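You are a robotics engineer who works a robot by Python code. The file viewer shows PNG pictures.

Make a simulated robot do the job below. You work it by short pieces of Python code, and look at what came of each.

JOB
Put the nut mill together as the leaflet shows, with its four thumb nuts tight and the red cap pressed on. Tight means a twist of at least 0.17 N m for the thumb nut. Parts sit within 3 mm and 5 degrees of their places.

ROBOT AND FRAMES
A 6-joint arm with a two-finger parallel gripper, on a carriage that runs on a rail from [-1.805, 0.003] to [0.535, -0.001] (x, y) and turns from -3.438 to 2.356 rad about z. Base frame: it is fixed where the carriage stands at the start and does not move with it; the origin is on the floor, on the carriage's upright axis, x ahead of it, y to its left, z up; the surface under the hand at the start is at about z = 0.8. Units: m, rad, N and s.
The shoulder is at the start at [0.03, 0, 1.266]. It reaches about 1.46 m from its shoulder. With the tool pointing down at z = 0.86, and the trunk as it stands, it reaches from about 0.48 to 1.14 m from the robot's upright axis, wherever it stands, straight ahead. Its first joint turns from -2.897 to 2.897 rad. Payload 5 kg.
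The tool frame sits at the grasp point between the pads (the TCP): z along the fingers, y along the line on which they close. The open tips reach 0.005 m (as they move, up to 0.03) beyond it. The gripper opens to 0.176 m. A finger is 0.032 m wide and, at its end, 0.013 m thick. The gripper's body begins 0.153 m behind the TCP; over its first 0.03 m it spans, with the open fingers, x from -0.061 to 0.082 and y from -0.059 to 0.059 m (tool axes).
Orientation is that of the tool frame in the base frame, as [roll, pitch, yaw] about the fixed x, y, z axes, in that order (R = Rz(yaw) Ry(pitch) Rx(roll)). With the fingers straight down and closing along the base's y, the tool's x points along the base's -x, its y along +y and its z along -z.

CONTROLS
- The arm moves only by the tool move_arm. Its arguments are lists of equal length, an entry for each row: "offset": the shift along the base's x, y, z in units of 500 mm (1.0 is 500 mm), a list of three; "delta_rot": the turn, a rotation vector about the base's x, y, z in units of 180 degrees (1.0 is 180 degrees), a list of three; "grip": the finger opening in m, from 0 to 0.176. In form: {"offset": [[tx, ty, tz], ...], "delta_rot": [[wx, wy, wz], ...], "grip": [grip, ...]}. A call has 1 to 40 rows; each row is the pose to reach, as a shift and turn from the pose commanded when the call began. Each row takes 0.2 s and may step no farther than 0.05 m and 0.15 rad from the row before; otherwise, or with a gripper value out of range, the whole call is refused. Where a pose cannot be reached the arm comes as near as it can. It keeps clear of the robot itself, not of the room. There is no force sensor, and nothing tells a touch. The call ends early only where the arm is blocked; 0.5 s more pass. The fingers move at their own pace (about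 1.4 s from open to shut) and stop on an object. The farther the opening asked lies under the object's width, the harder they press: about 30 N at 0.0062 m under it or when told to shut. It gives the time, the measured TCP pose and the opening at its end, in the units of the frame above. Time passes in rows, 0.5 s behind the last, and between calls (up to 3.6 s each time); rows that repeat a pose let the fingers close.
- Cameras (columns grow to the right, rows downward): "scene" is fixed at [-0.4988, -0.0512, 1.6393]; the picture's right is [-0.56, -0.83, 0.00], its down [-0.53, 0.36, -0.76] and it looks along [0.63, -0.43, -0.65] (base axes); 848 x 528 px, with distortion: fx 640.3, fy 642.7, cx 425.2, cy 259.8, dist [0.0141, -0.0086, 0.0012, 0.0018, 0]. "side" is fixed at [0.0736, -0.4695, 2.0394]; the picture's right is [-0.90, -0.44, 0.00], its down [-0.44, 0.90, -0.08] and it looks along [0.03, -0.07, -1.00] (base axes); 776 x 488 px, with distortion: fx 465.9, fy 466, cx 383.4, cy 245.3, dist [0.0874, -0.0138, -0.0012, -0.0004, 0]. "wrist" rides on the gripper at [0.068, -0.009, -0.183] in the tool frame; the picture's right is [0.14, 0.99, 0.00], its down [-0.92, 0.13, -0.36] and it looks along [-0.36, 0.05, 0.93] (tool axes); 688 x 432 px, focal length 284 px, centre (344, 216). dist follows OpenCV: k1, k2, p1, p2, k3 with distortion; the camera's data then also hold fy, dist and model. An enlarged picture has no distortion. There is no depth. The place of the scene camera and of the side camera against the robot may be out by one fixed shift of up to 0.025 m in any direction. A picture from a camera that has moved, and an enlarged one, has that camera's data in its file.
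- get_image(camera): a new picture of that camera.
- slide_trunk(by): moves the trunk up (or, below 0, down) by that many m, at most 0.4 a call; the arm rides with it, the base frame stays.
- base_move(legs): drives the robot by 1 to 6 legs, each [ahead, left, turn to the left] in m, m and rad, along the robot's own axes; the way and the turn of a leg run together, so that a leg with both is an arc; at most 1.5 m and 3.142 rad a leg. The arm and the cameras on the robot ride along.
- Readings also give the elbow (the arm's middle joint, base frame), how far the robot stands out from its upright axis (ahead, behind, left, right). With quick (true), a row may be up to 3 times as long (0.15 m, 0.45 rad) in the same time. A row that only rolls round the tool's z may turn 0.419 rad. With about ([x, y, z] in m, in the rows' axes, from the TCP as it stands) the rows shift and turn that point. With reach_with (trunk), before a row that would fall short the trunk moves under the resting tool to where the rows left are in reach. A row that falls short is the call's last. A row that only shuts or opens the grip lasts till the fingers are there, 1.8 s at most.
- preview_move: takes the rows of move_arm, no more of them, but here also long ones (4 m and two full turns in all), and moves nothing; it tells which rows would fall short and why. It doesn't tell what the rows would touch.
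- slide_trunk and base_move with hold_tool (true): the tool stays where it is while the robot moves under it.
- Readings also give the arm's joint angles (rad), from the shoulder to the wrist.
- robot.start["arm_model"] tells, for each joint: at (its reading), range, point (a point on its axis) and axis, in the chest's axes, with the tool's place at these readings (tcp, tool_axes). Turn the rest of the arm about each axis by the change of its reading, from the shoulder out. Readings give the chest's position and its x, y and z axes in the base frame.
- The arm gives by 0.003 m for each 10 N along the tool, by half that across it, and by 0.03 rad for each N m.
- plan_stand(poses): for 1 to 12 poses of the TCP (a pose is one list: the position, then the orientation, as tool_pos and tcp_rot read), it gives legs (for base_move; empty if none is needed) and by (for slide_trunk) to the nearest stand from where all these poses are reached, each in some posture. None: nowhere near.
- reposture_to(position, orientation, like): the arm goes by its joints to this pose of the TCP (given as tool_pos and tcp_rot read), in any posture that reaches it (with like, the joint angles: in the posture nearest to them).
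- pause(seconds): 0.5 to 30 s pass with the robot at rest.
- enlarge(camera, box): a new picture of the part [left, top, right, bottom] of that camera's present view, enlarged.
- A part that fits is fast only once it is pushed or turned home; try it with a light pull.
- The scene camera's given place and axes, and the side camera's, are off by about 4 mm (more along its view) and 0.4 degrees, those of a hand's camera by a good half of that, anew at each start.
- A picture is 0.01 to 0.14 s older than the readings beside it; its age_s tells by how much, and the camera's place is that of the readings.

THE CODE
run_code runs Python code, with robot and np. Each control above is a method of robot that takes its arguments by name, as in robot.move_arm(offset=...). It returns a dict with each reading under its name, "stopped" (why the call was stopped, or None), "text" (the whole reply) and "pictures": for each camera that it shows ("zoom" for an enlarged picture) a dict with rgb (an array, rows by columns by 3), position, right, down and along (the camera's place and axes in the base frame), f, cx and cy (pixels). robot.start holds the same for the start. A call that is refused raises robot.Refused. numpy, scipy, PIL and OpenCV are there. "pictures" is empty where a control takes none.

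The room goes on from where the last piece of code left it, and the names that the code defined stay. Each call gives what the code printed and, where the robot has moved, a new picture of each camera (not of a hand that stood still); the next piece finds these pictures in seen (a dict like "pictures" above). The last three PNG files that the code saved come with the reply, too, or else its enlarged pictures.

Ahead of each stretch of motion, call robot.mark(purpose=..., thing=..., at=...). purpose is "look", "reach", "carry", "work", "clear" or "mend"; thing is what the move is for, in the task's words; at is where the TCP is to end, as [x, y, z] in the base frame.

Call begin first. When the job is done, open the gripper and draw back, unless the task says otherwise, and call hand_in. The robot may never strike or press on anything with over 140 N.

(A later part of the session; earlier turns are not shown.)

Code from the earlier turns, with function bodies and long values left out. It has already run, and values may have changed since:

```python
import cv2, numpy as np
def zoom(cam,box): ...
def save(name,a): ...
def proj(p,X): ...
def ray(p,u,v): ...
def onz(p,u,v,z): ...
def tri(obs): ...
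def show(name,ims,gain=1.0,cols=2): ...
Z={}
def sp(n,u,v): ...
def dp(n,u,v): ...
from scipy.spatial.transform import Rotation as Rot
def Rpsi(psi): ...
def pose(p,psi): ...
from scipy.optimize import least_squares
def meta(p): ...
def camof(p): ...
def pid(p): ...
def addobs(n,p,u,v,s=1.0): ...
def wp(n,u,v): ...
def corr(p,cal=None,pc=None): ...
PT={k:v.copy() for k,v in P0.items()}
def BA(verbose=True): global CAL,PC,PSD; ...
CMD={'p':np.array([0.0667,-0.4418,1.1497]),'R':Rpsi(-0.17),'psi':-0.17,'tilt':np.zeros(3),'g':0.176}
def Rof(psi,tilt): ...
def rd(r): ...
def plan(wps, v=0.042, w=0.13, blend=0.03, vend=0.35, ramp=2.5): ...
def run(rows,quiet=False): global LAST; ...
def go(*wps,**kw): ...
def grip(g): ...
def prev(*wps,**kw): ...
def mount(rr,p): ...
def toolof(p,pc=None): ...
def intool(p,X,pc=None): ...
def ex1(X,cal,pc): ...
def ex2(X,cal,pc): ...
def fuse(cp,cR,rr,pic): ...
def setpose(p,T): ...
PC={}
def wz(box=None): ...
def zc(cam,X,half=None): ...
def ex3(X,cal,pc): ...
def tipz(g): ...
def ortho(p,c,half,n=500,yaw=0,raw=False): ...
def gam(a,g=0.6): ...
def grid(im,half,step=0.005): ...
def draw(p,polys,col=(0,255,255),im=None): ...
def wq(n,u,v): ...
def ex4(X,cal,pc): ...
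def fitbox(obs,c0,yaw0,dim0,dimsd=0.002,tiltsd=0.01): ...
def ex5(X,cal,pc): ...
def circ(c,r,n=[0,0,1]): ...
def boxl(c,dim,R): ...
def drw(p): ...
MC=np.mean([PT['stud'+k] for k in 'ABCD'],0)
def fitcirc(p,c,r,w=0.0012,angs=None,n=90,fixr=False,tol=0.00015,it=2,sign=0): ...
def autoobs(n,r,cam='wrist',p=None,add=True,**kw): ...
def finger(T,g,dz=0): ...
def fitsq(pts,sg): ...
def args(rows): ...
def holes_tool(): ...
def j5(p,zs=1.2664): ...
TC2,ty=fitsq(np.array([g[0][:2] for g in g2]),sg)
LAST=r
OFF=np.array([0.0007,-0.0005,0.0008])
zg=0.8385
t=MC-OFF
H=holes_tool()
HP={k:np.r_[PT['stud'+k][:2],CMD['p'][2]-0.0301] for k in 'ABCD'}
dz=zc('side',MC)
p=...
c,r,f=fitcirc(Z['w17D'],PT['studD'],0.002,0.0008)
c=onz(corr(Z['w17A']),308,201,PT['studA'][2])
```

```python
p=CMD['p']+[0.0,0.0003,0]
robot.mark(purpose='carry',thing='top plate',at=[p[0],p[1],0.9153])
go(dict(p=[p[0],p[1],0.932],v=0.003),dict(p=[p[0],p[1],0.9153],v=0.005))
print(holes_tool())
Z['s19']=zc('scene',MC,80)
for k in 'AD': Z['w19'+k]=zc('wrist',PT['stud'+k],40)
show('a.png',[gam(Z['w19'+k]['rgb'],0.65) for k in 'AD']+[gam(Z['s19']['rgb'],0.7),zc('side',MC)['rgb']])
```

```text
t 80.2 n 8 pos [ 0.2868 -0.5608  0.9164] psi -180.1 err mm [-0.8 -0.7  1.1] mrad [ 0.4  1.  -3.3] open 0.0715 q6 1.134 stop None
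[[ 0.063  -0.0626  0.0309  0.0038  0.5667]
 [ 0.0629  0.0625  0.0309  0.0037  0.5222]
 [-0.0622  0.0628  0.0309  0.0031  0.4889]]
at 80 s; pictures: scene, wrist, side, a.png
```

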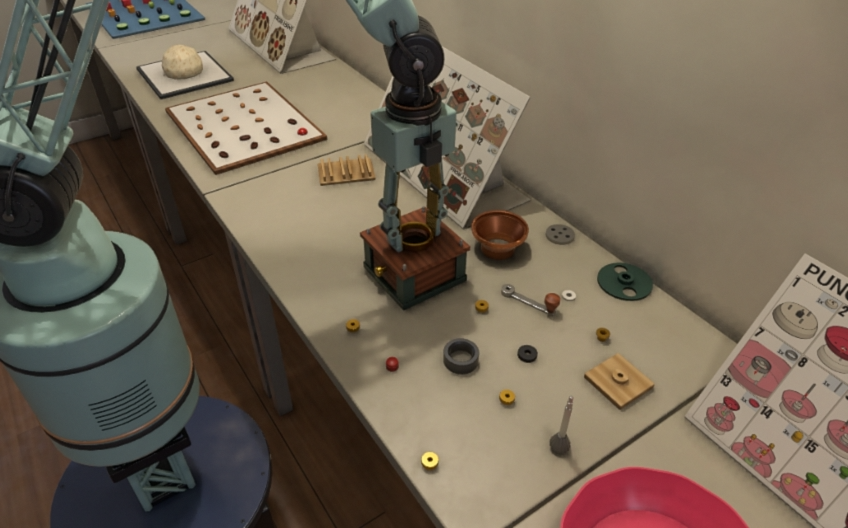

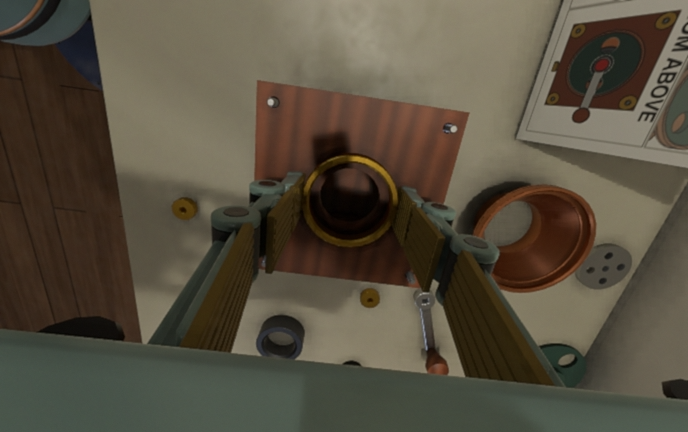

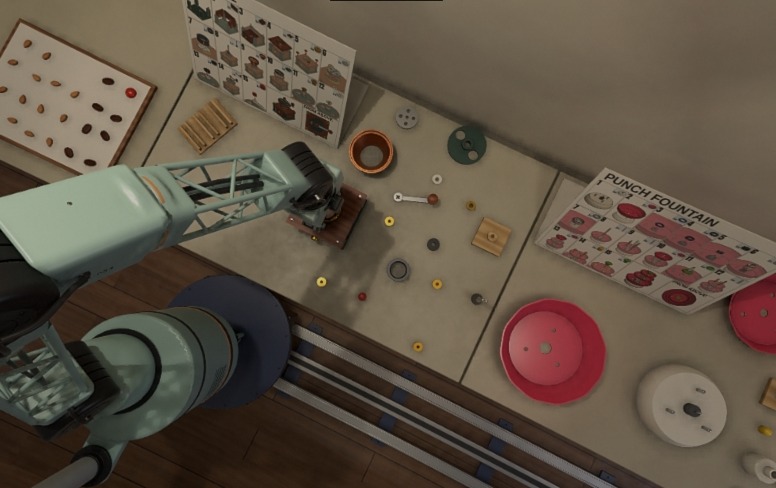

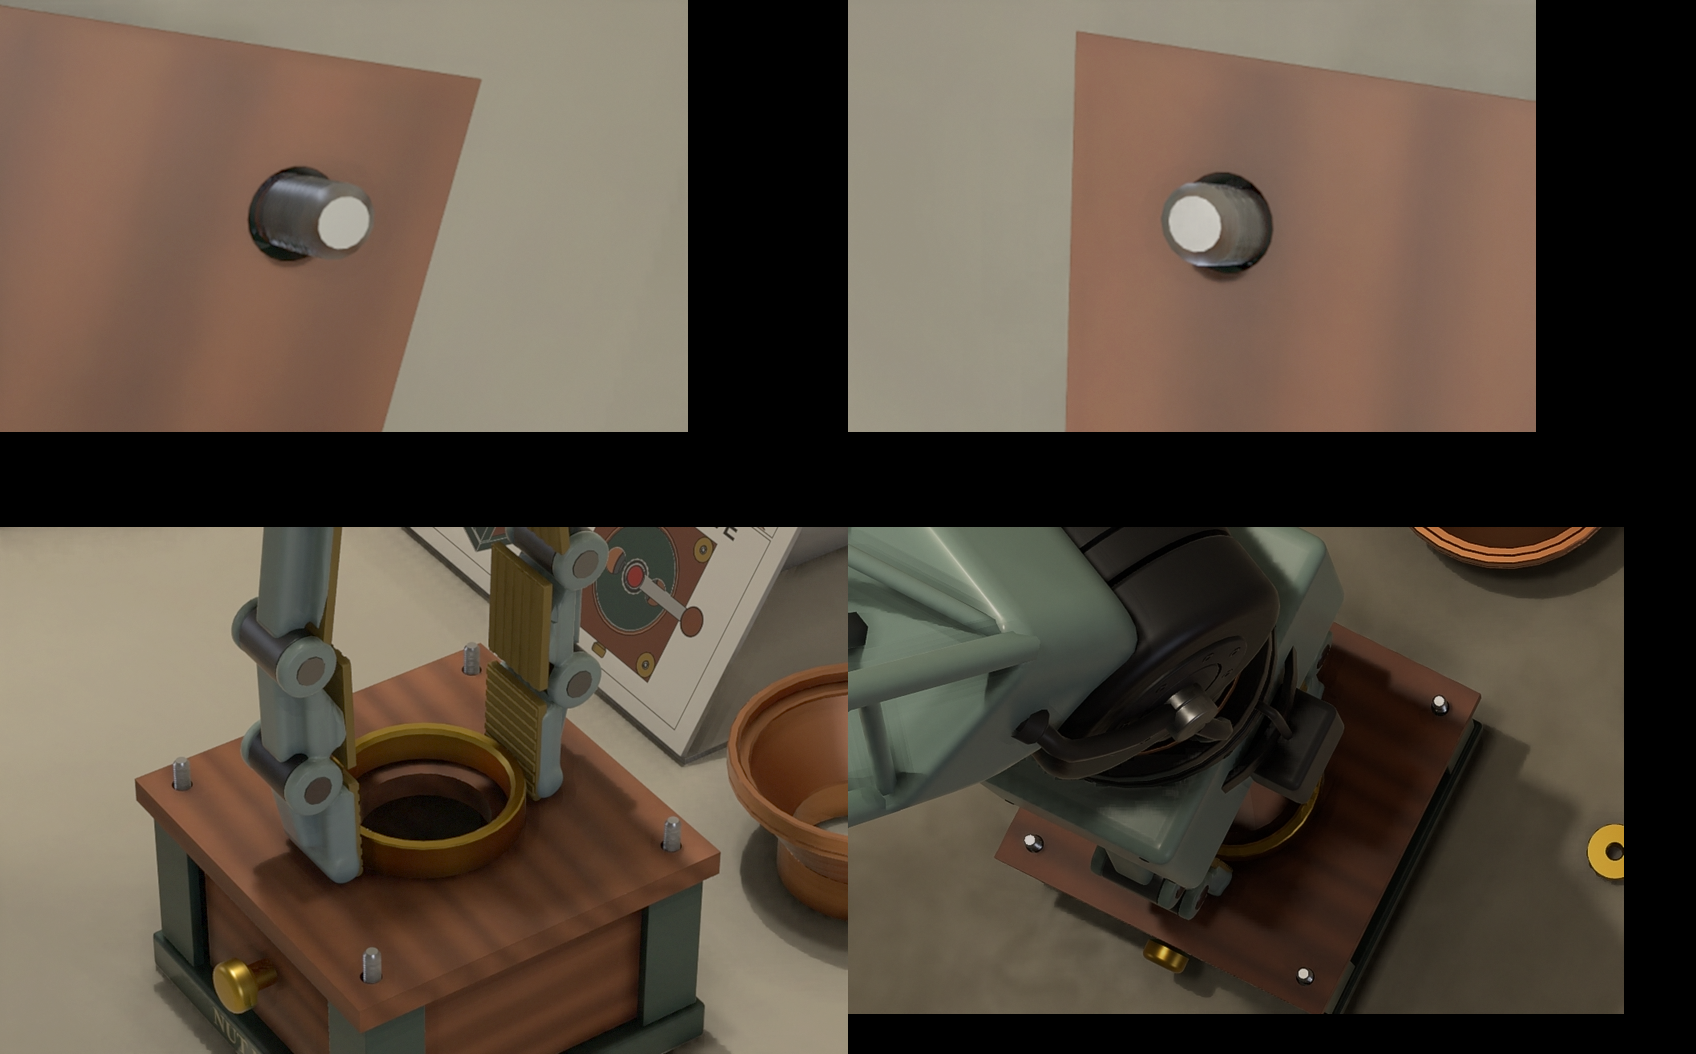

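```python
for n in ['nut1','nut2','nut3','nut4','wheel','washer','bush','lid','sieve','ring','hub','shafttop','cap','stand','hopper']: print(n,PT[n],np.round(PSD[n]*1000,1))
ims=[]
for n,k in [('nut1','w9d'),('nut1','w4d'),('nut2','w9f'),('wheel','w9e')]:
    c,r,f=fitcirc(Z[k],PT[n],0.0045 if n[0]=='n' else 0.0065,0.001);print(n,c,r,f)
    ims.append(grid(gam(ortho(Z[k],c,0.02,450),0.7),0.02))
show('a.png',ims,cols=4)
```

```text
nut1 [ 0.1377 -0.6092  0.8114] [0.3 0.3 2. ]
nut2 [-0.0465 -0.5147  0.8114] [0.4 0.4 2. ]
nut3 [ 0.2274 -0.3884  0.8114] [0.3 0.4 2. ]
nut4 [-0.0709 -0.3479  0.8114] [0.5 0.5 2. ]
wheel [ 0.0061 -0.6046  0.8077] [0.4 0.4 2.1]
washer [ 0.0724 -0.7665  0.8036] [0.5 0.6 2.1]
bush [-0.0378 -0.7395  0.8142] [0.6 0.8 2.2]
lid [ 0.0405 -0.8836  0.8139] [0.7 1.  2.3]
sieve [ 0.2174 -0.8822  0.8058] [0.4 0.8 2.2]
ring [ 0.0607 -0.5034  0.822 ] [0.5 0.5 2.2]
hub [ 0.1447 -0.6773  0.8107] [0.3 0.3 2. ]
shafttop [-0.1567 -0.5249  0.9191] [0.5 0.5 2.1]
cap [ 0.1153 -0.4002  0.8127] [1.6 1.1 3.1]
stand [-0.1216 -0.69    0.8177] [0.7 0.7 2.3]
hopper [ 0.2558 -0.7451  0.8571] [2.1 2.1 3.8]
nut1 [ 0.1375 -0.6091  0.8114] 0.004137956017344311 0.9666666666666667
nut1 [ 0.1376 -0.6093  0.8114] 0.004127380856209047 1.0
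nut2 [-0.0466 -0.5147  0.8114] 0.004125163840629503 1.0
wheel [ 0.006  -0.6048  0.8077] 0.006079249487018959 0.9222222222222223
at 80 s; pictures: a.png
```

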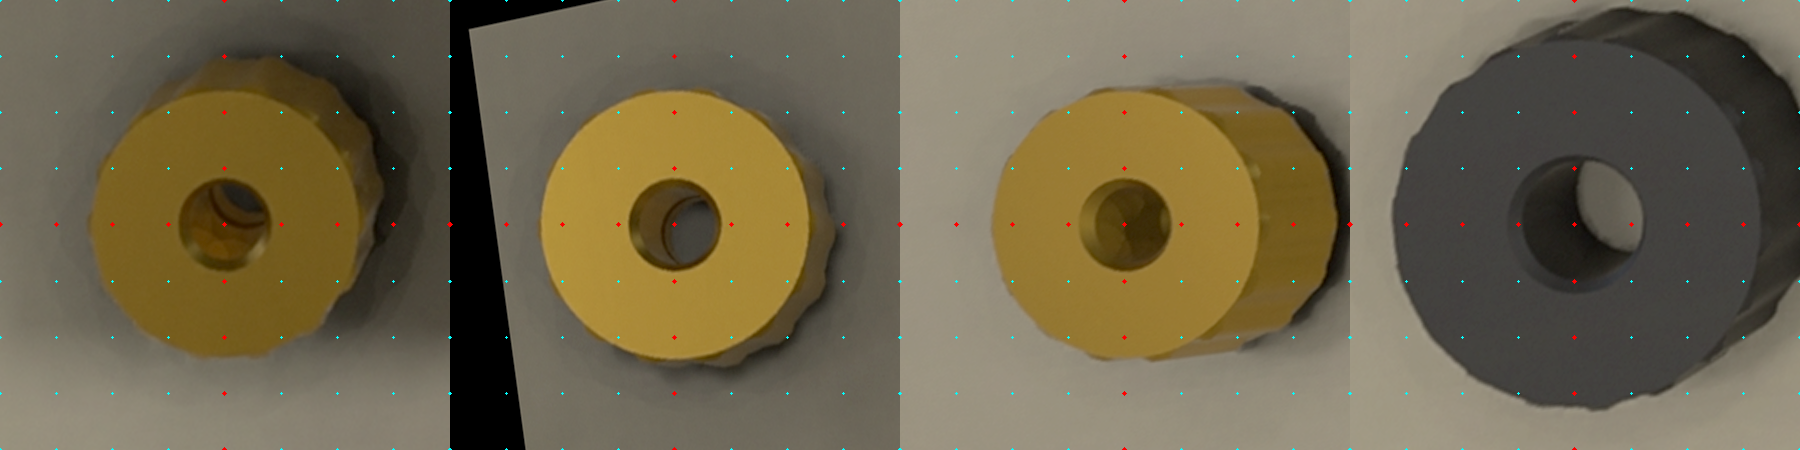

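```python
OFF=np.array([0.0007,-0.0004,0.0005])
def spread(wps,psi1,i0=0,i1=None):
    # share the turn to psi1 over legs i0..i1 by their duration
    i1=len(wps) if i1 is None else i1
    P=[CMD['p']]+[np.array(w['p'],float) for w in wps];T=np.array([np.linalg.norm(P[i+1]-P[i])/wps[i].get('v',0.042) for i in range(len(wps))])
    T[:i0]=0;T[i1:]=0;f=np.cumsum(T)/T.sum()
    for w,x in zip(wps,f): w['psi']=CMD['psi']+x*(psi1-CMD['psi'])
    return wps
def nut_tool(zt=0.0196,r=0.00413,w=0.0015):
    T=toolof(wz());g=T[0]+T[1]@np.array([0,0,zt]);p=zc('wrist',g,40)
    c,rr,f=fitcirc(p,g,r,w);return intool(p,c),rr,f,p,c
p=CMD['p'].copy()
robot.mark(purpose='clear',thing='top plate',at=[p[0],p[1],0.955])
grip(0.086)
c=PT['nut3']-OFF;zg=0.8305
robot.mark(purpose='reach',thing='thumb nut',at=[c[0],c[1],zg])
w=spread([dict(p=[p[0],p[1],0.955],v=0.03),dict(p=[c[0]+0.01,c[1]-0.03,0.945],g=0.04),dict(p=[c[0],c[1],0.89]),dict(p=[c[0],c[1],0.85],v=0.025),dict(p=[c[0],c[1],zg],v=0.012)],-80,0,4)
go(*w,w=0.145)
n0=nut_tool();print(n0[:3])
r=grip(0.0)
n1=nut_tool();print(n1[:3])
show('a.png',[n0[3],n1[3],zc('scene',PT['nut3'],30),zc('scene',MC,70)],1.3)
```

```text
t 81.0 n 1 pos [ 0.2889 -0.5599  0.917 ] psi -180.1 err mm [1.3 0.2 1.7] mrad [ 0.4  1.  -3.3] open 0.086 q6 1.134 stop None
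t 84.6 n 16 pos [ 0.2275 -0.3861  0.8321] psi -80.0 err mm [0.8 1.9 1.6] mrad [ 3.6 -3.   0.7] open 0.0394 q6 -0.871 stop None
(array([-0.0005,  0.0001,  0.0196]), np.float64(0.004178226060622905), np.float64(0.9444444444444444))
t 85.4 n 1 pos [ 0.2275 -0.3861  0.8321] psi -80.0 err mm [0.8 1.9 1.6] mrad [ 1.3 -1.4  0.7] open 0.0234 q6 -0.873 stop None
(array([-0.0004, -0.    ,  0.0196]), np.float64(0.00418121276409092), np.float64(0.9777777777777777))
at 85 s; pictures: scene, wrist, side, a.png
```

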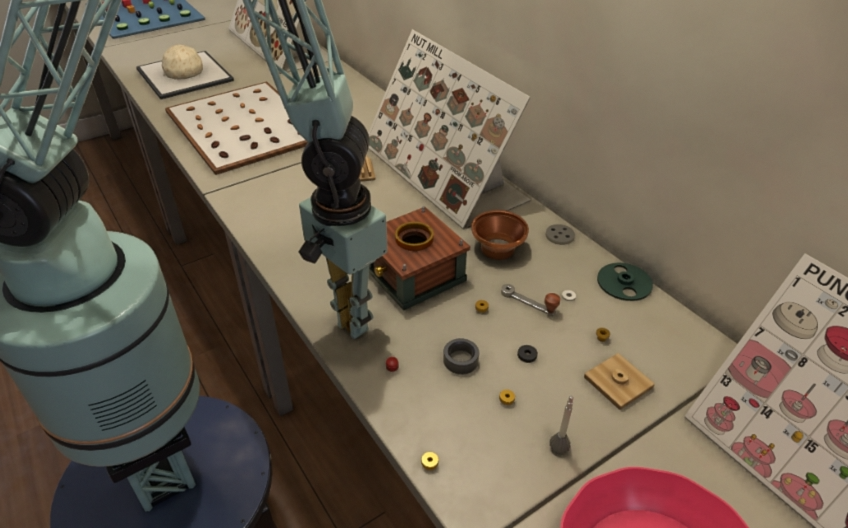

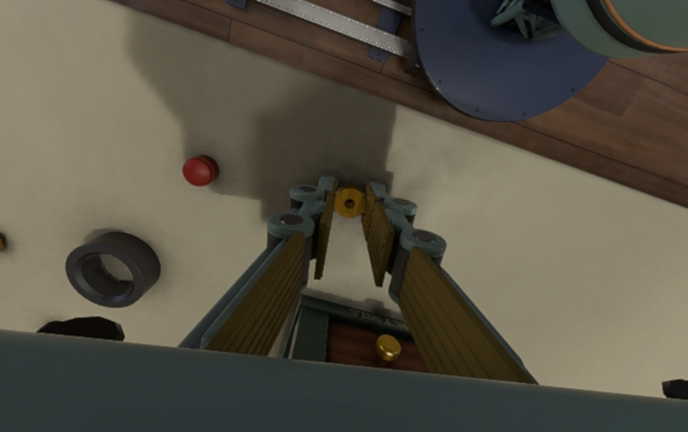

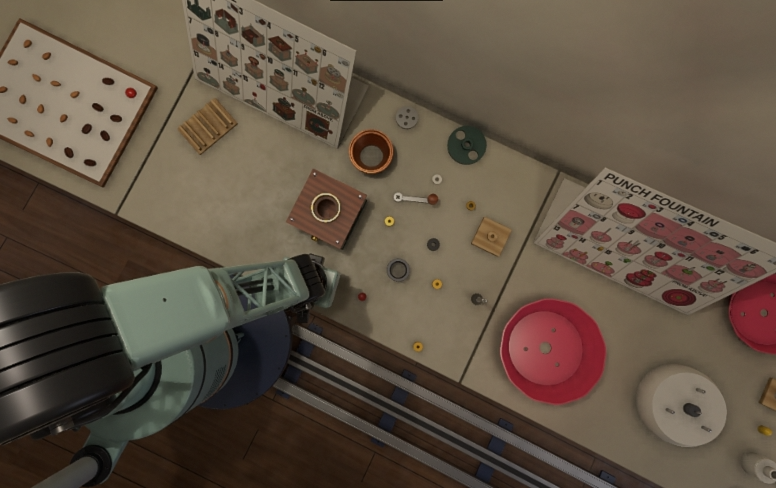

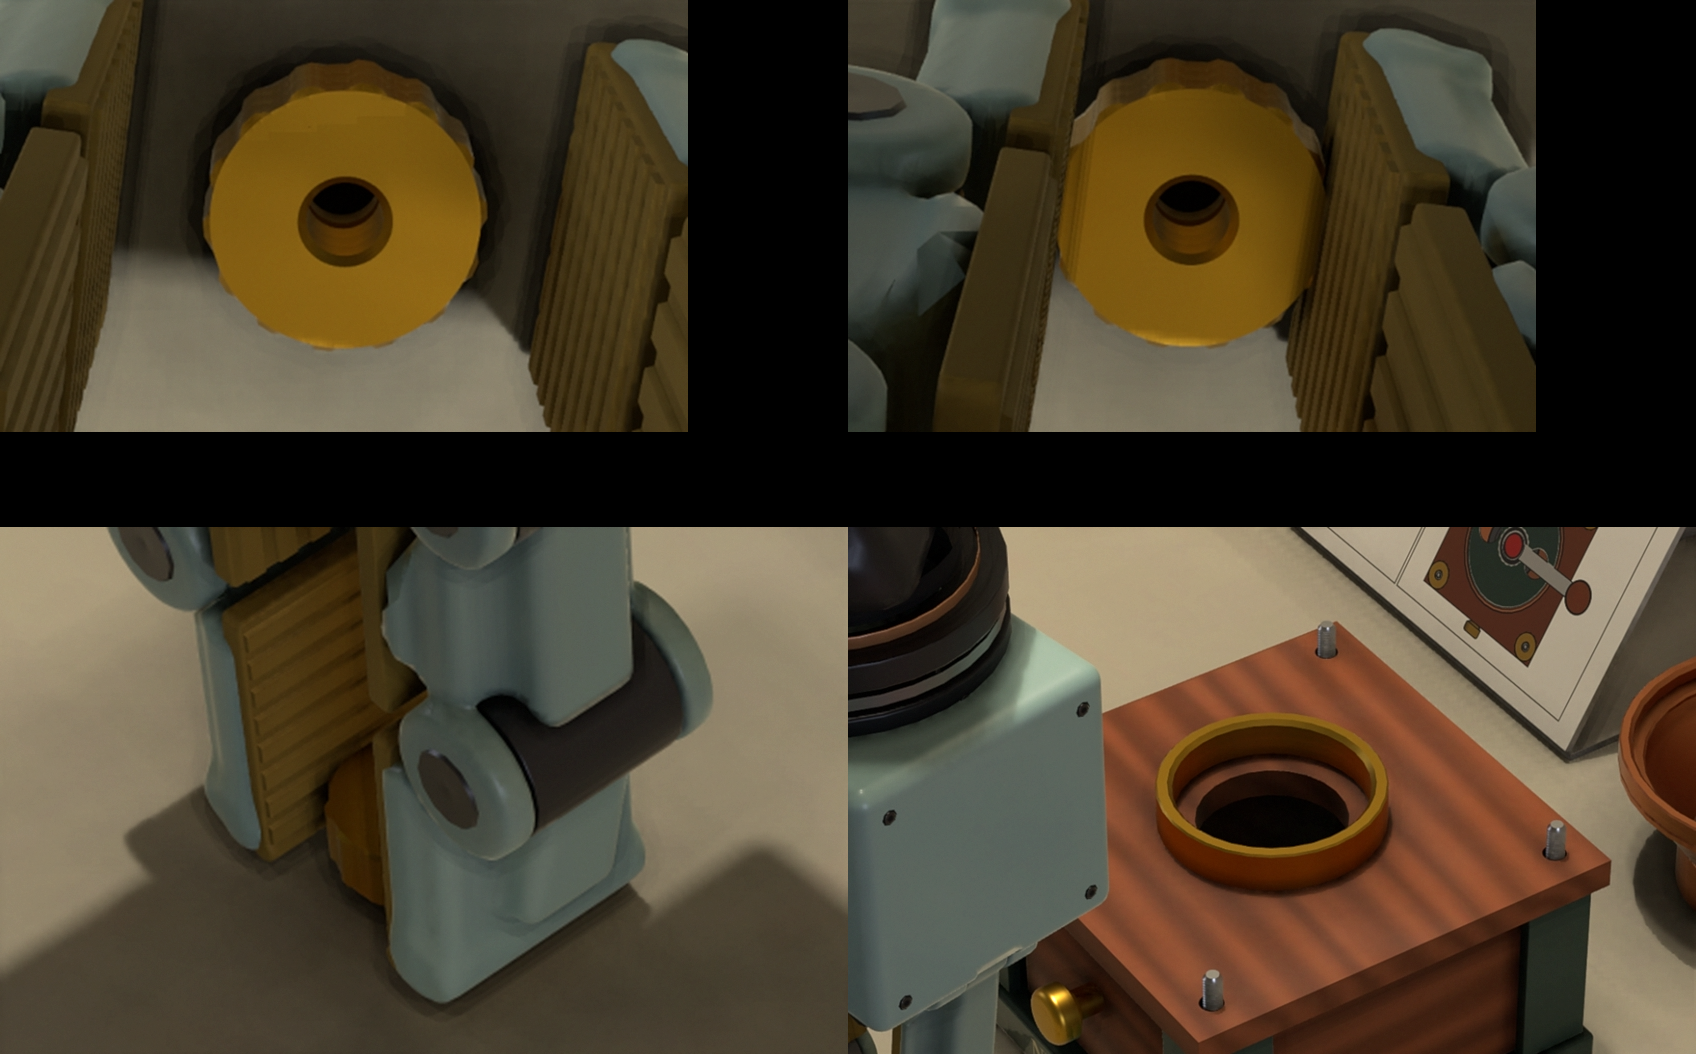

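```python
def locate(feats,verbose=True,sp_=0.001,sr=0.003):
    # hand pose of this stop from known circles [(X,r,w)]
    w0_=wz();k=pid(w0_);PC.pop(k,None);ob=[];ims=[]
    for X,r,w in feats:
        u,v=proj(corr(w0_),X)[0]
        if not(8<u<680 and 8<v<360) or (X-corr(w0_)['position'])@corr(w0_)['along']<0: continue
        d=(X-w0_['position'])@w0_['along'];p=zc('wrist',X,max(45,284*r/d*2.1))
        try: c,rr,f=fitcirc(p,X,r,w,fixr=False)
        except Exception as e: continue
        good=f>0.6 and abs(rr-r)<max(0.0003,0.02*r)
        if verbose: print('  feat',X,'d',np.round((c-X)[:2]*1000,2),'r',round(rr*1000,2),'inl',round(f,2),good)
        if good: ob.append((p,np.array(X),proj(corr(p),c)[0]))
        ims.append(draw(p,[circ(c,rr)]))
    def f(y):
        return np.concatenate([(proj(corr(p,None,{k:y}),X)[0]-uv)*1700/p['f']/1.2 for p,X,uv in ob]+[y[:3]/sp_,y[3:]/sr])
    s=least_squares(f,np.zeros(6),x_scale=1e-3);PC[k]=s.x
    T=toolof(w0_);er=(Rot.from_matrix(T[1])*CMD['R'].inv()).as_rotvec()
    print('locate n',len(ob),'res',np.round(s.fun[:-6],1),'tool-cmd mm',np.round((T[0]-CMD['p'])*1000,2),'mrad',np.round(er*1000,1))
    return T,ims
STUD={k:(PT['stud'+k].copy(),0.00197,0.0015) for k in 'ABCD'}
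p=CMD['p'].copy();t=PT['studD']-OFF
robot.mark(purpose='carry',thing='thumb nut',at=[t[0],t[1],0.92])
w=spread([dict(p=[p[0],p[1],0.87],v=0.03),dict(p=[p[0]+0.03,p[1]-0.03,0.94]),dict(p=[t[0]-0.005,t[1]+0.005,0.953]),dict(p=[t[0],t[1],0.932],v=0.015)],55,0,4)
go(*w,w=0.145)
T,ims=locate([STUD[k] for k in 'ABC'])
n=nut_tool();print(n[:3],'nut-stud',np.round((n[4]-PT['studD'])*1000,2))
show('a.png',ims+[n[3],zc('scene',PT['studD'],30)],1.3)
```

```text
t 89.5 n 18 pos [ 0.3513 -0.4989  0.9308] psi 55.0 err mm [ 0.9 -0.8 -1.2] mrad [ 2.9  2.4 -6.3] open 0.0234 q6 -2.901 stop None
  feat [ 0.3507 -0.6236  0.897 ] d [ 0.15 -0.02] r 2.01 inl 1.0 True
  feat [ 0.2259 -0.4982  0.8971] d [-0.35 -0.11] r 2.1 inl 0.78 True
locate n 2 res [ 0.1 -0.1 -0.1  0.1] tool-cmd mm [ 0.84 -0.75 -0.77] mrad [ 1.5  1.3 -6.1]
(array([-0.0001, -0.0001,  0.0196]), np.float64(0.003408367764168347), np.float64(0.5888888888888889)) nut-stud [ 0.23 -0.33 14.66]
at 89 s; pictures: scene, wrist, side, a.png
```

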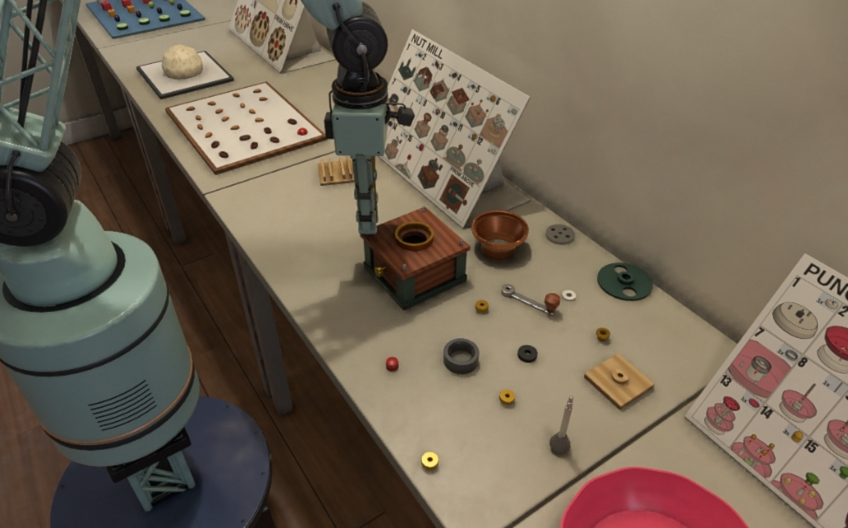

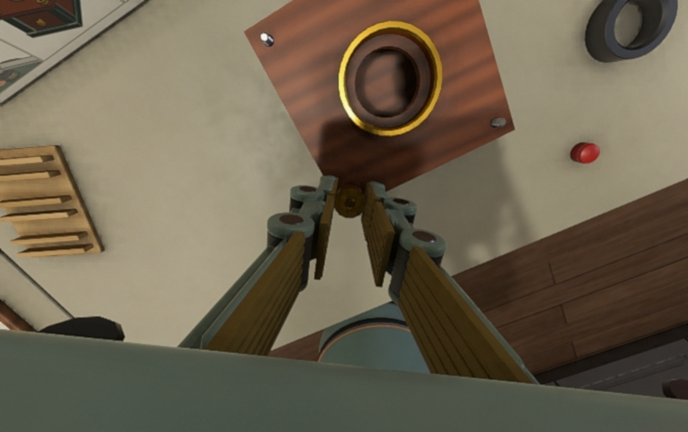

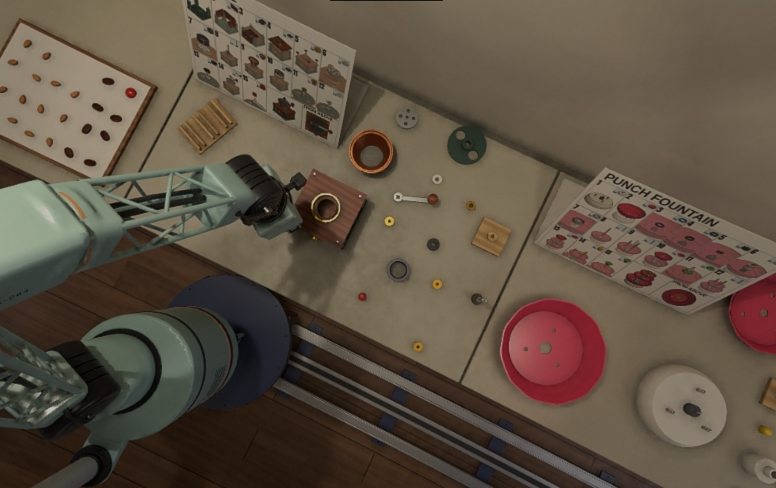

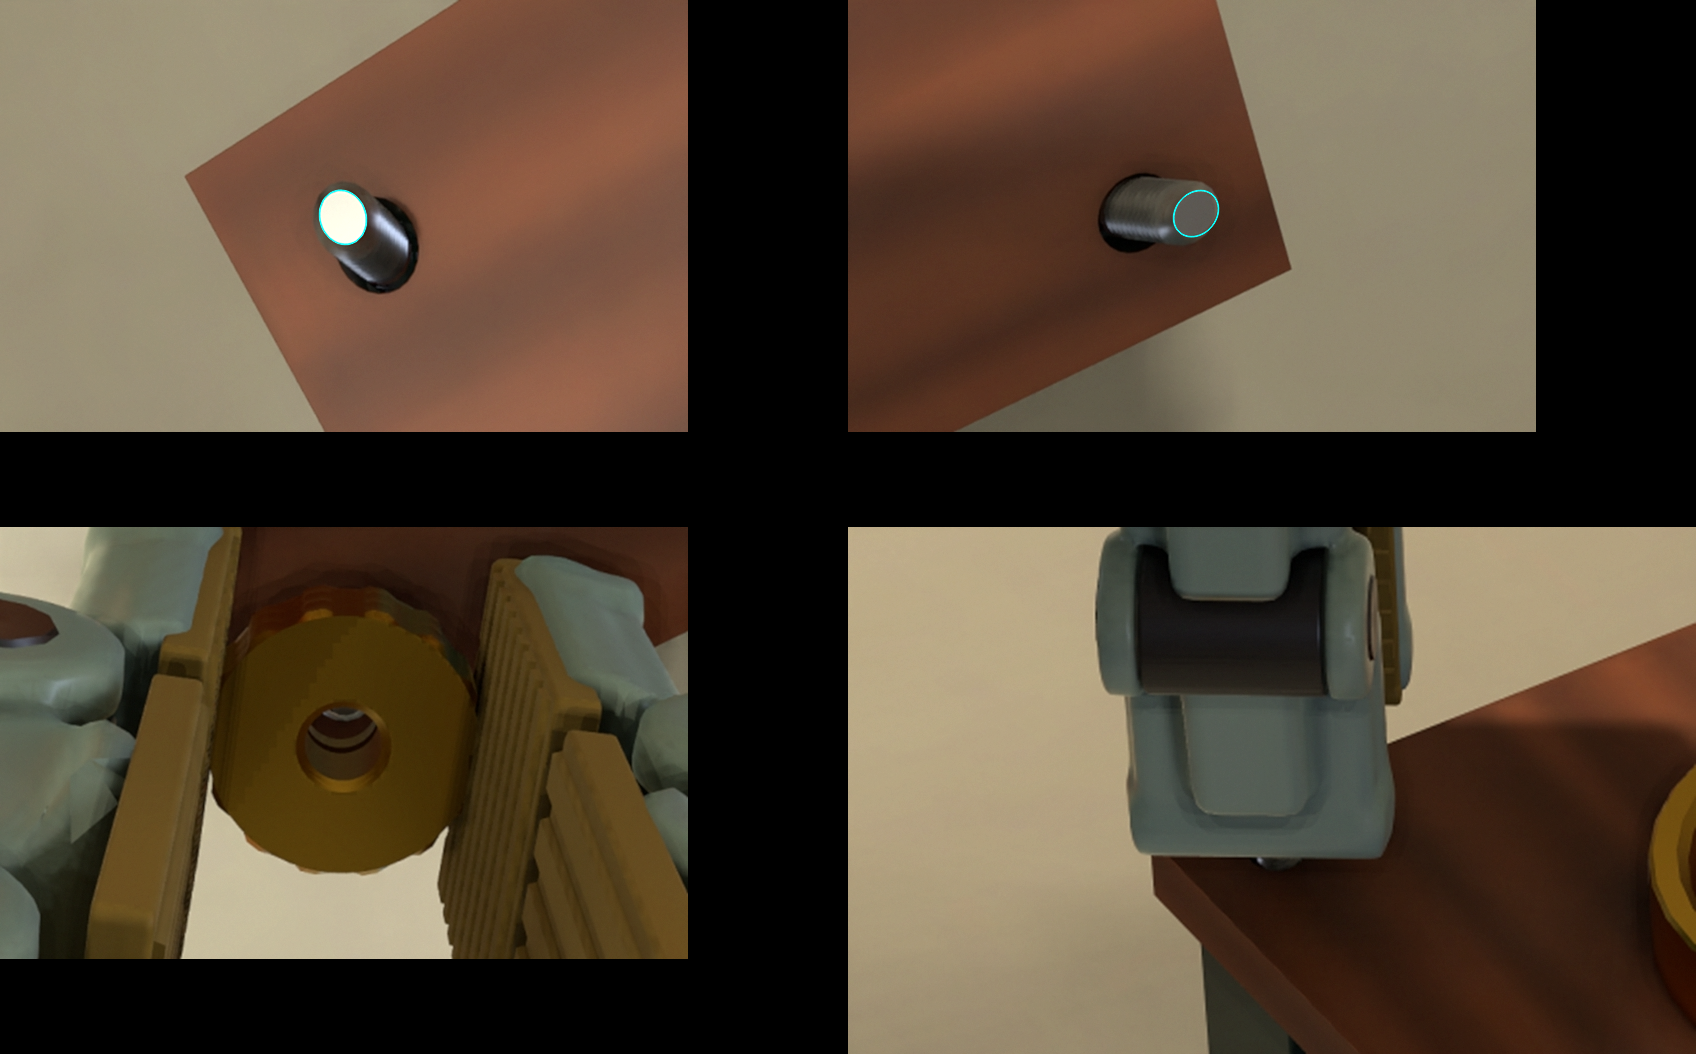

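```python
cc=np.r_[MC[:2],0.899];p=zc('wrist',cc,95)
for r0 in (0.0321,0.0355,0.0305): print(fitcirc(p,cc,r0,0.0009))
cs=zc('scene',cc,45)
for r0 in (0.0321,0.0355): print(fitcirc(cs,cc,r0,0.0009))
show('b.png',[draw(p,[circ(cc,0.0321)]),draw(cs,[circ(cc,0.0321)])],1.3)
p=CMD['p']+[-0.00035,0,0]
robot.mark(purpose='carry',thing='thumb nut',at=[p[0],p[1],0.922])
go(dict(p=[p[0],p[1],0.9225],v=0.003))
T,ims=locate([STUD[k] for k in 'ABC'])
n=nut_tool(w=0.0006);print(n[:3],'nut-stud',np.round((n[4]-PT['studD'])*1000,2))
show('a.png',ims+[n[3],zc('scene',PT['studD'],30)],1.3)
```

```text
(array([ 0.2882, -0.5606,  0.899 ]), np.float64(0.03227733686292151), np.float64(0.9888888888888889))
(array([ 0.2882, -0.5606,  0.899 ]), np.float64(0.035535718525712294), np.float64(0.9333333333333333))
(array([ 0.2884, -0.5607,  0.899 ]), np.float64(0.0306026587019189), np.float64(0.9888888888888889))
(array([ 0.2884, -0.5609,  0.899 ]), np.float64(0.030972038050135247), np.float64(0.6333333333333333))
(array([ 0.2891, -0.5611,  0.899 ]), np.float64(0.03587326453286407), np.float64(0.9))
t 90.7 n 5 pos [ 0.3512 -0.4987  0.9222] psi 55.0 err mm [ 1.2 -0.6 -0.3] mrad [ 2.9  2.4 -4.3] open 0.0234 q6 -2.902 stop None
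  feat [ 0.3507 -0.6236  0.897 ] d [0.48 0.27] r 2.01 inl 1.0 True
  feat [ 0.2259 -0.4982  0.8971] d [-0.06 -0.06] r 2.09 inl 0.78 True
locate n 2 res [ 0.1 -0.2 -0.1  0.2] tool-cmd mm [ 0.79 -0.57  0.09] mrad [ 1.7  1.5 -5.8]
(array([-0.0002, -0.0001,  0.0196]), np.float64(0.0041948200748882555), np.float64(0.9222222222222223)) nut-stud [-0.1   0.03  6.01]
at 91 s; pictures: scene, wrist, side, b.png, a.png
```

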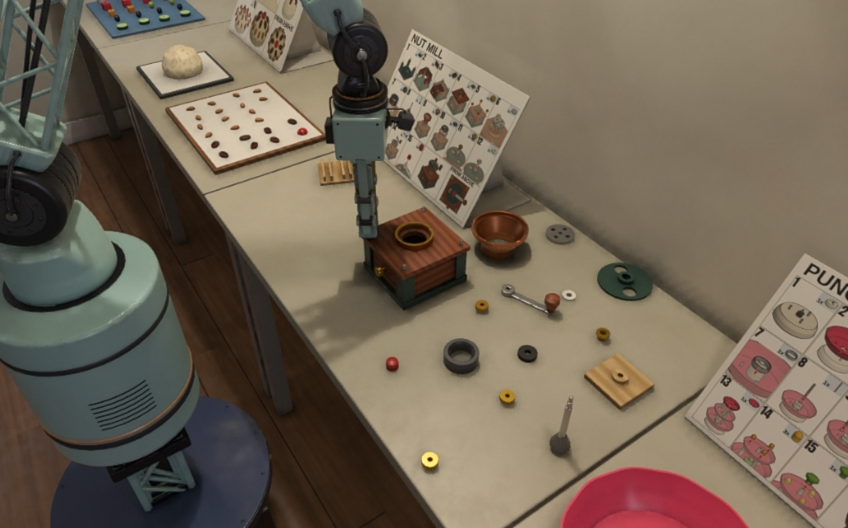

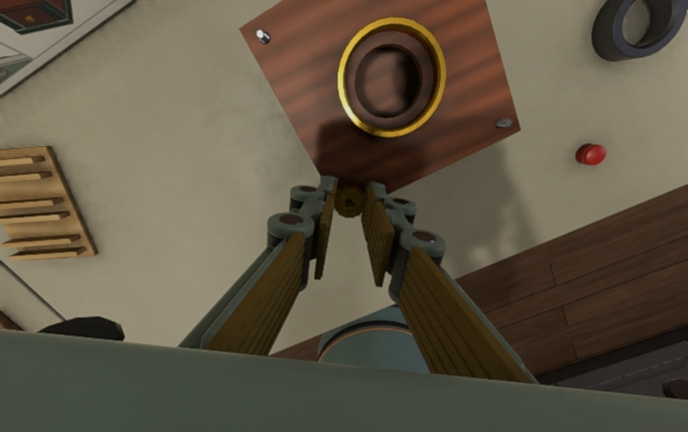

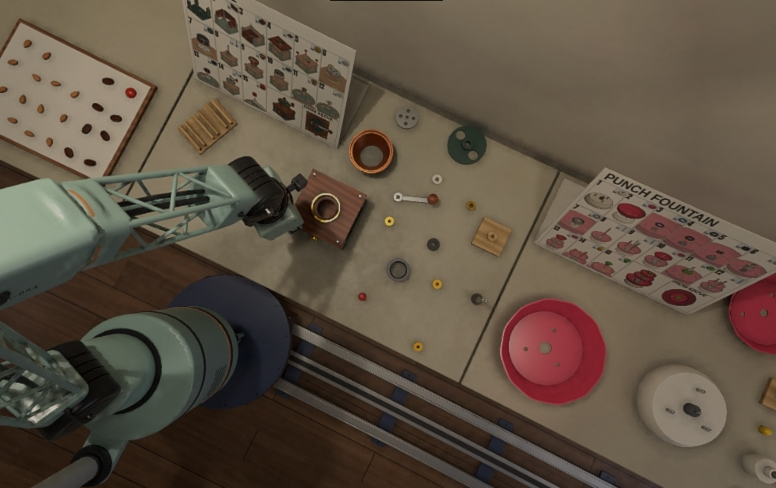

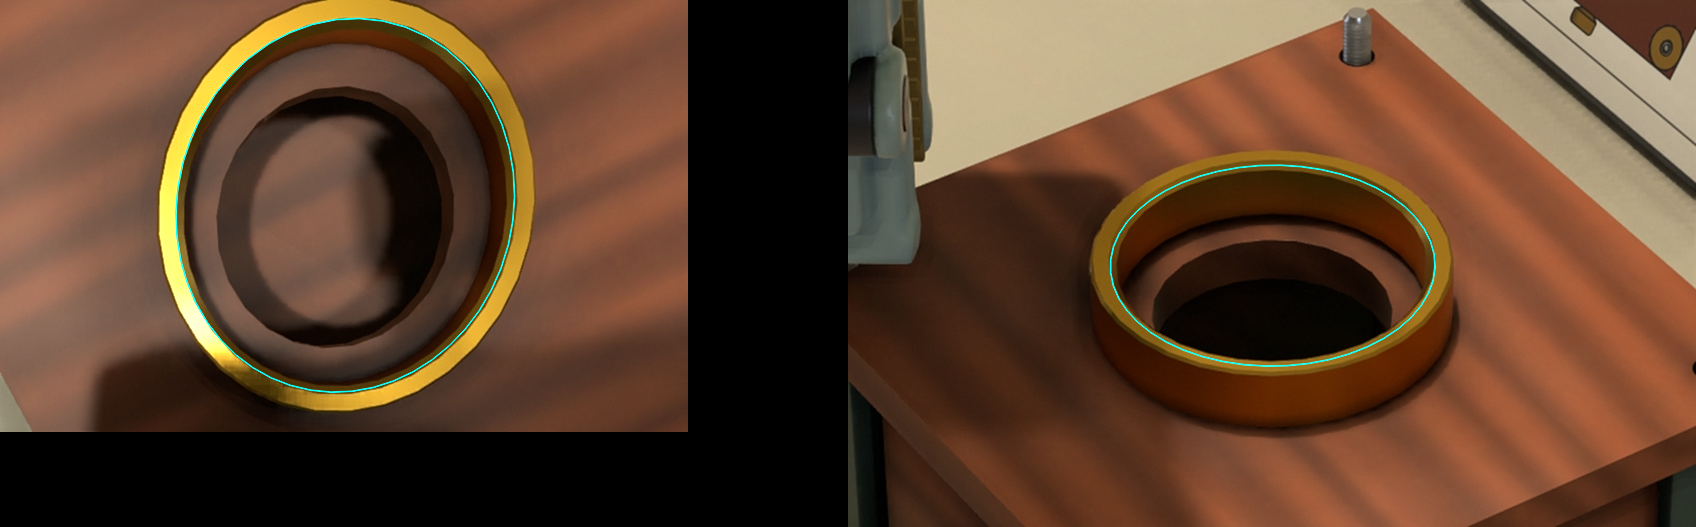

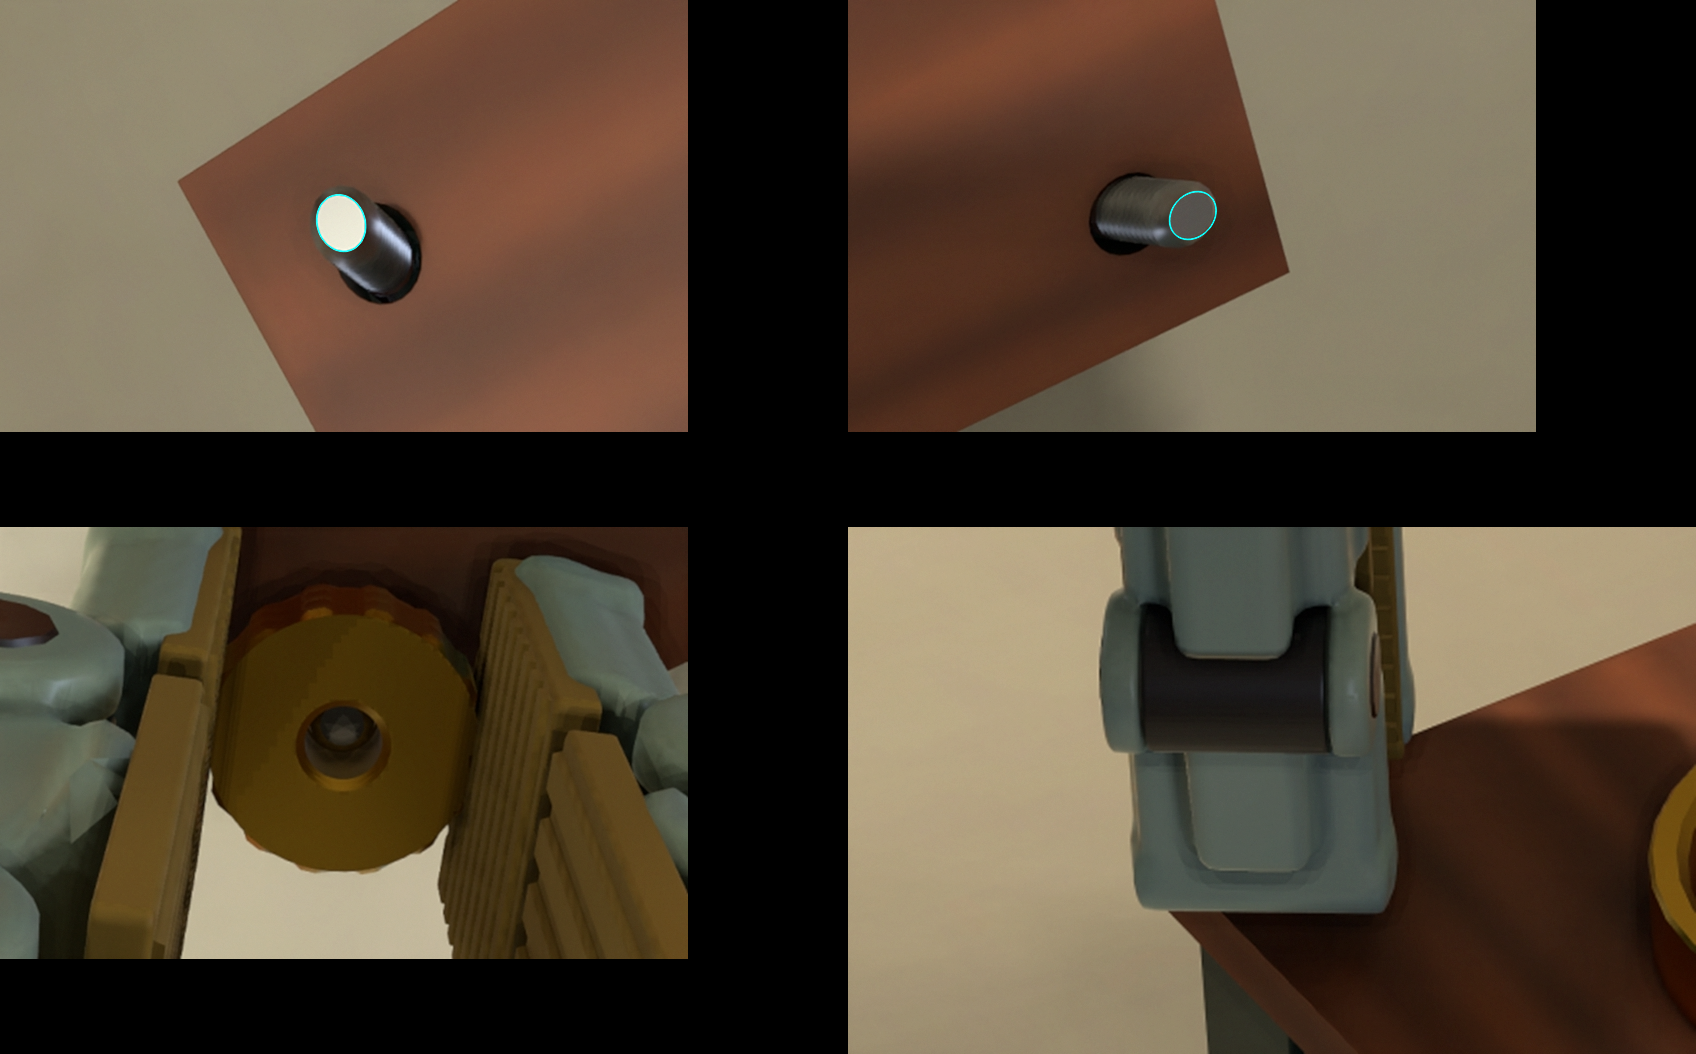

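```python
COL=(np.array([0.2882,-0.5606,0.899]),0.03225,0.0012)
FE=[STUD[k] for k in 'ABC']+[COL]
T,ims=locate(FE,False)
p=CMD['p'].copy()
robot.mark(purpose='work',thing='thumb nut',at=[p[0],p[1],0.917])
go(dict(p=[p[0],p[1],0.9203],v=0.002))
T,ims=locate(FE)
n=nut_tool(w=0.0006);print(n[:3],'nut-stud',np.round((n[4]-PT['studD'])*1000,2))
show('a.png',[n[3],zc('scene',PT['studD'],30)],1.3)
```

```text
locate n 3 res [ 0.2 -0.4 -0.   0.1 -0.1  0.3] tool-cmd mm [ 0.83 -0.55  0.11] mrad [ 1.7  1.6 -6. ]
t 91.4 n 3 pos [ 0.3512 -0.4987  0.9221] psi 55.0 err mm [ 1.2 -0.6  1.8] mrad [ 2.9  2.4 -4.3] open 0.0234 q6 -2.904 stop None
  feat [ 0.3507 -0.6236  0.897 ] d [0.33 0.54] r 2.0 inl 1.0 True
  feat [ 0.2259 -0.4982  0.8971] d [ 0.3  -0.33] r 2.08 inl 0.77 True
  feat [ 0.2882 -0.5606  0.899 ] d [0.3  0.06] r 32.17 inl 0.98 True
locate n 3 res [-0.  -0.4  0.   0.1  0.   0.3] tool-cmd mm [ 0.83 -0.57  2.2 ] mrad [ 1.5  1.5 -6. ]
(array([-0.0002, -0.0001,  0.0196]), np.float64(0.0041853919075488626), np.float64(0.9666666666666667)) nut-stud [-0.07 -0.01  5.93]
at 91 s; pictures: scene, wrist, side, a.png
```

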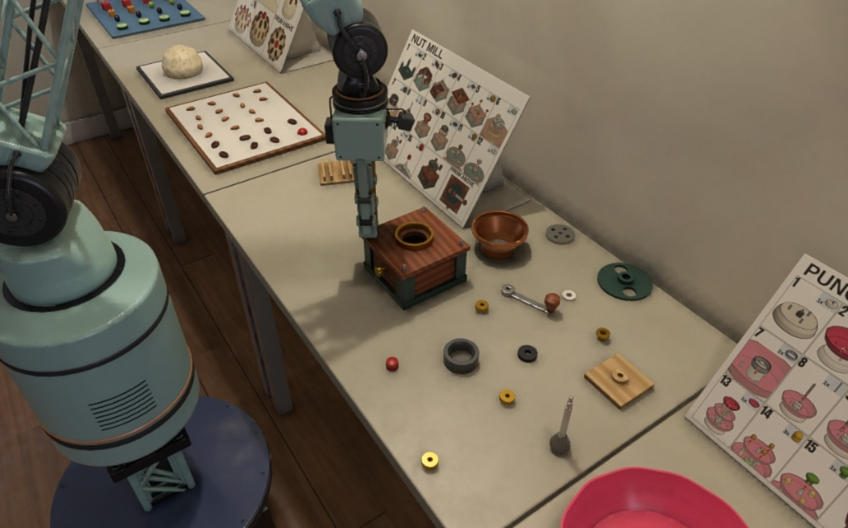

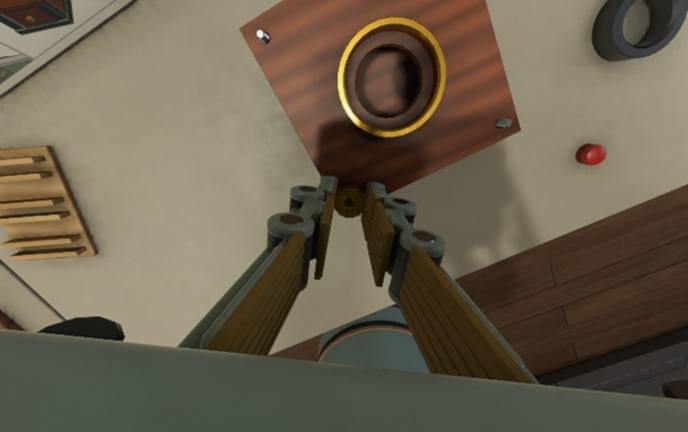

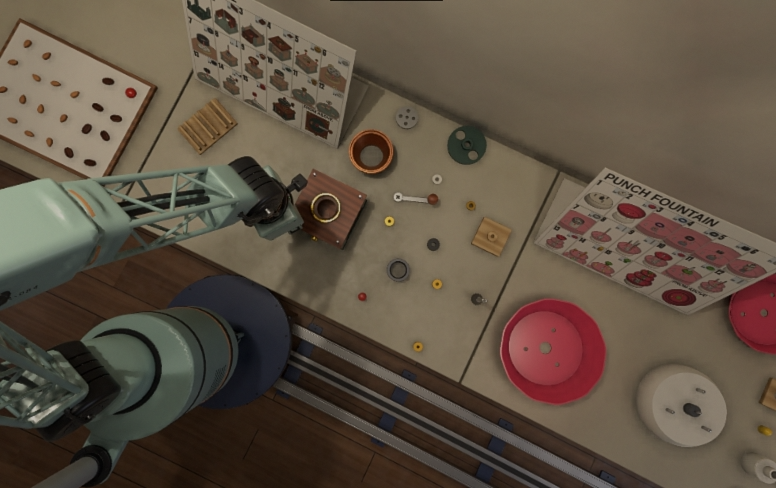

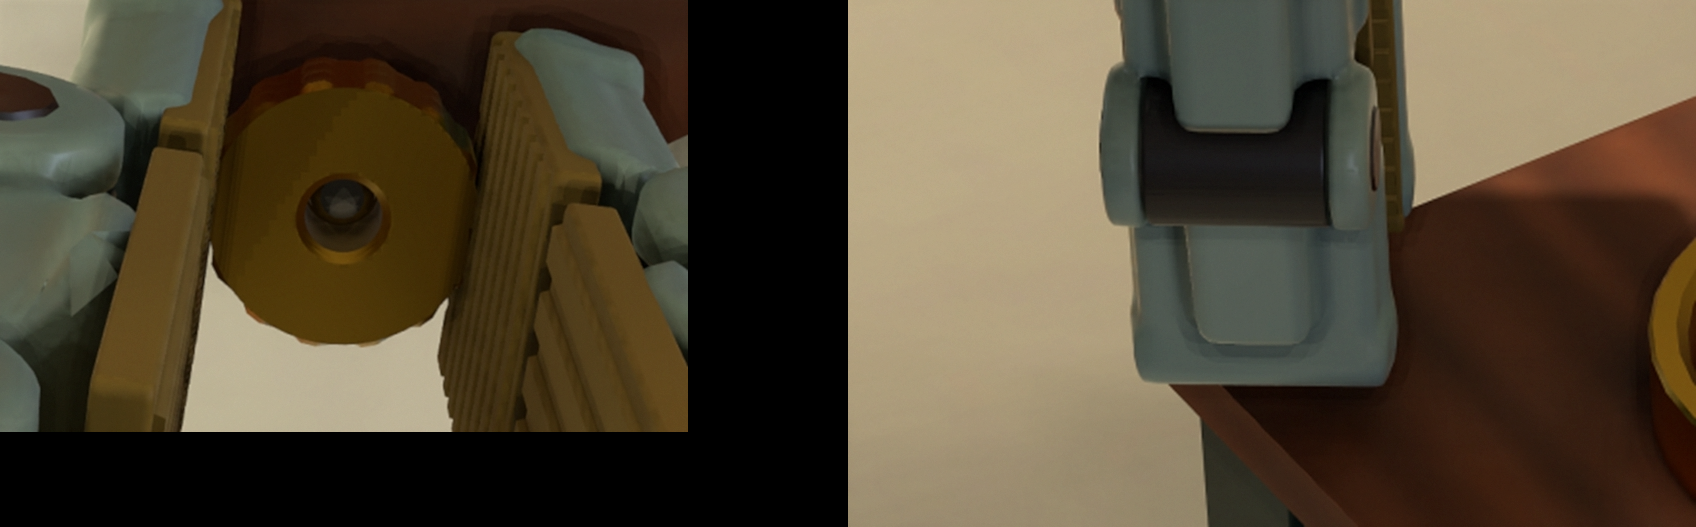

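```python
def roll(psi1,step=0.3):
    d=psi1-CMD['psi'];n=int(np.ceil(abs(np.radians(d))/step))+1
    w=np.ones(n);w[0]=w[-1]=0.5 if n>2 else 1;f=np.cumsum(w)/w.sum()
    return run(np.array([np.r_[CMD['p'],CMD['psi']+d*x,CMD['g'],CMD['tilt']] for x in f]))
NP=[n[3]]
robot.mark(purpose='work',thing='thumb nut',at=CMD['p'].tolist())
roll(-110)
T,ims=locate(FE)
n=nut_tool(w=0.0006);print(n[:3],'nut-stud',np.round((n[4]-PT['studD'])*1000,2));NP.append(n[3])
show('a.png',[gam(x['rgb'],0.7) for x in NP]+[zc('scene',PT['studD'],30)['rgb']],1.1)
```

```text
t 94.0 n 11 pos [ 0.3508 -0.4968  0.9225] psi -110.0 err mm [0.8 1.3 2.2] mrad [-2.1  0.1  5.3] open 0.0234 q6 -0.045 stop None
  feat [ 0.3507 -0.6236  0.897 ] d [-0.48  0.82] r 2.02 inl 0.82 True
  feat [ 0.2256 -0.6233  0.8971] d [ 72.87 -66.08] r 96.86 inl 0.17 False
  feat [ 0.2259 -0.4982  0.8971] d [-0.24  0.71] r 2.02 inl 0.81 True
  feat [ 0.2882 -0.5606  0.899 ] d [-0.48 -0.01] r 32.11 inl 0.58 False
locate n 2 res [ 0.1 -0.  -0.   0.1] tool-cmd mm [ 1.11 -0.19  1.75] mrad [-2.2 -0.8  3.7]
(array([-0.0002, -0.0001,  0.0196]), np.float64(0.004176588350686895), np.float64(1.0)) nut-stud [-0.06 -0.02  5.47]
at 94 s; pictures: scene, wrist, side, a.png
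```

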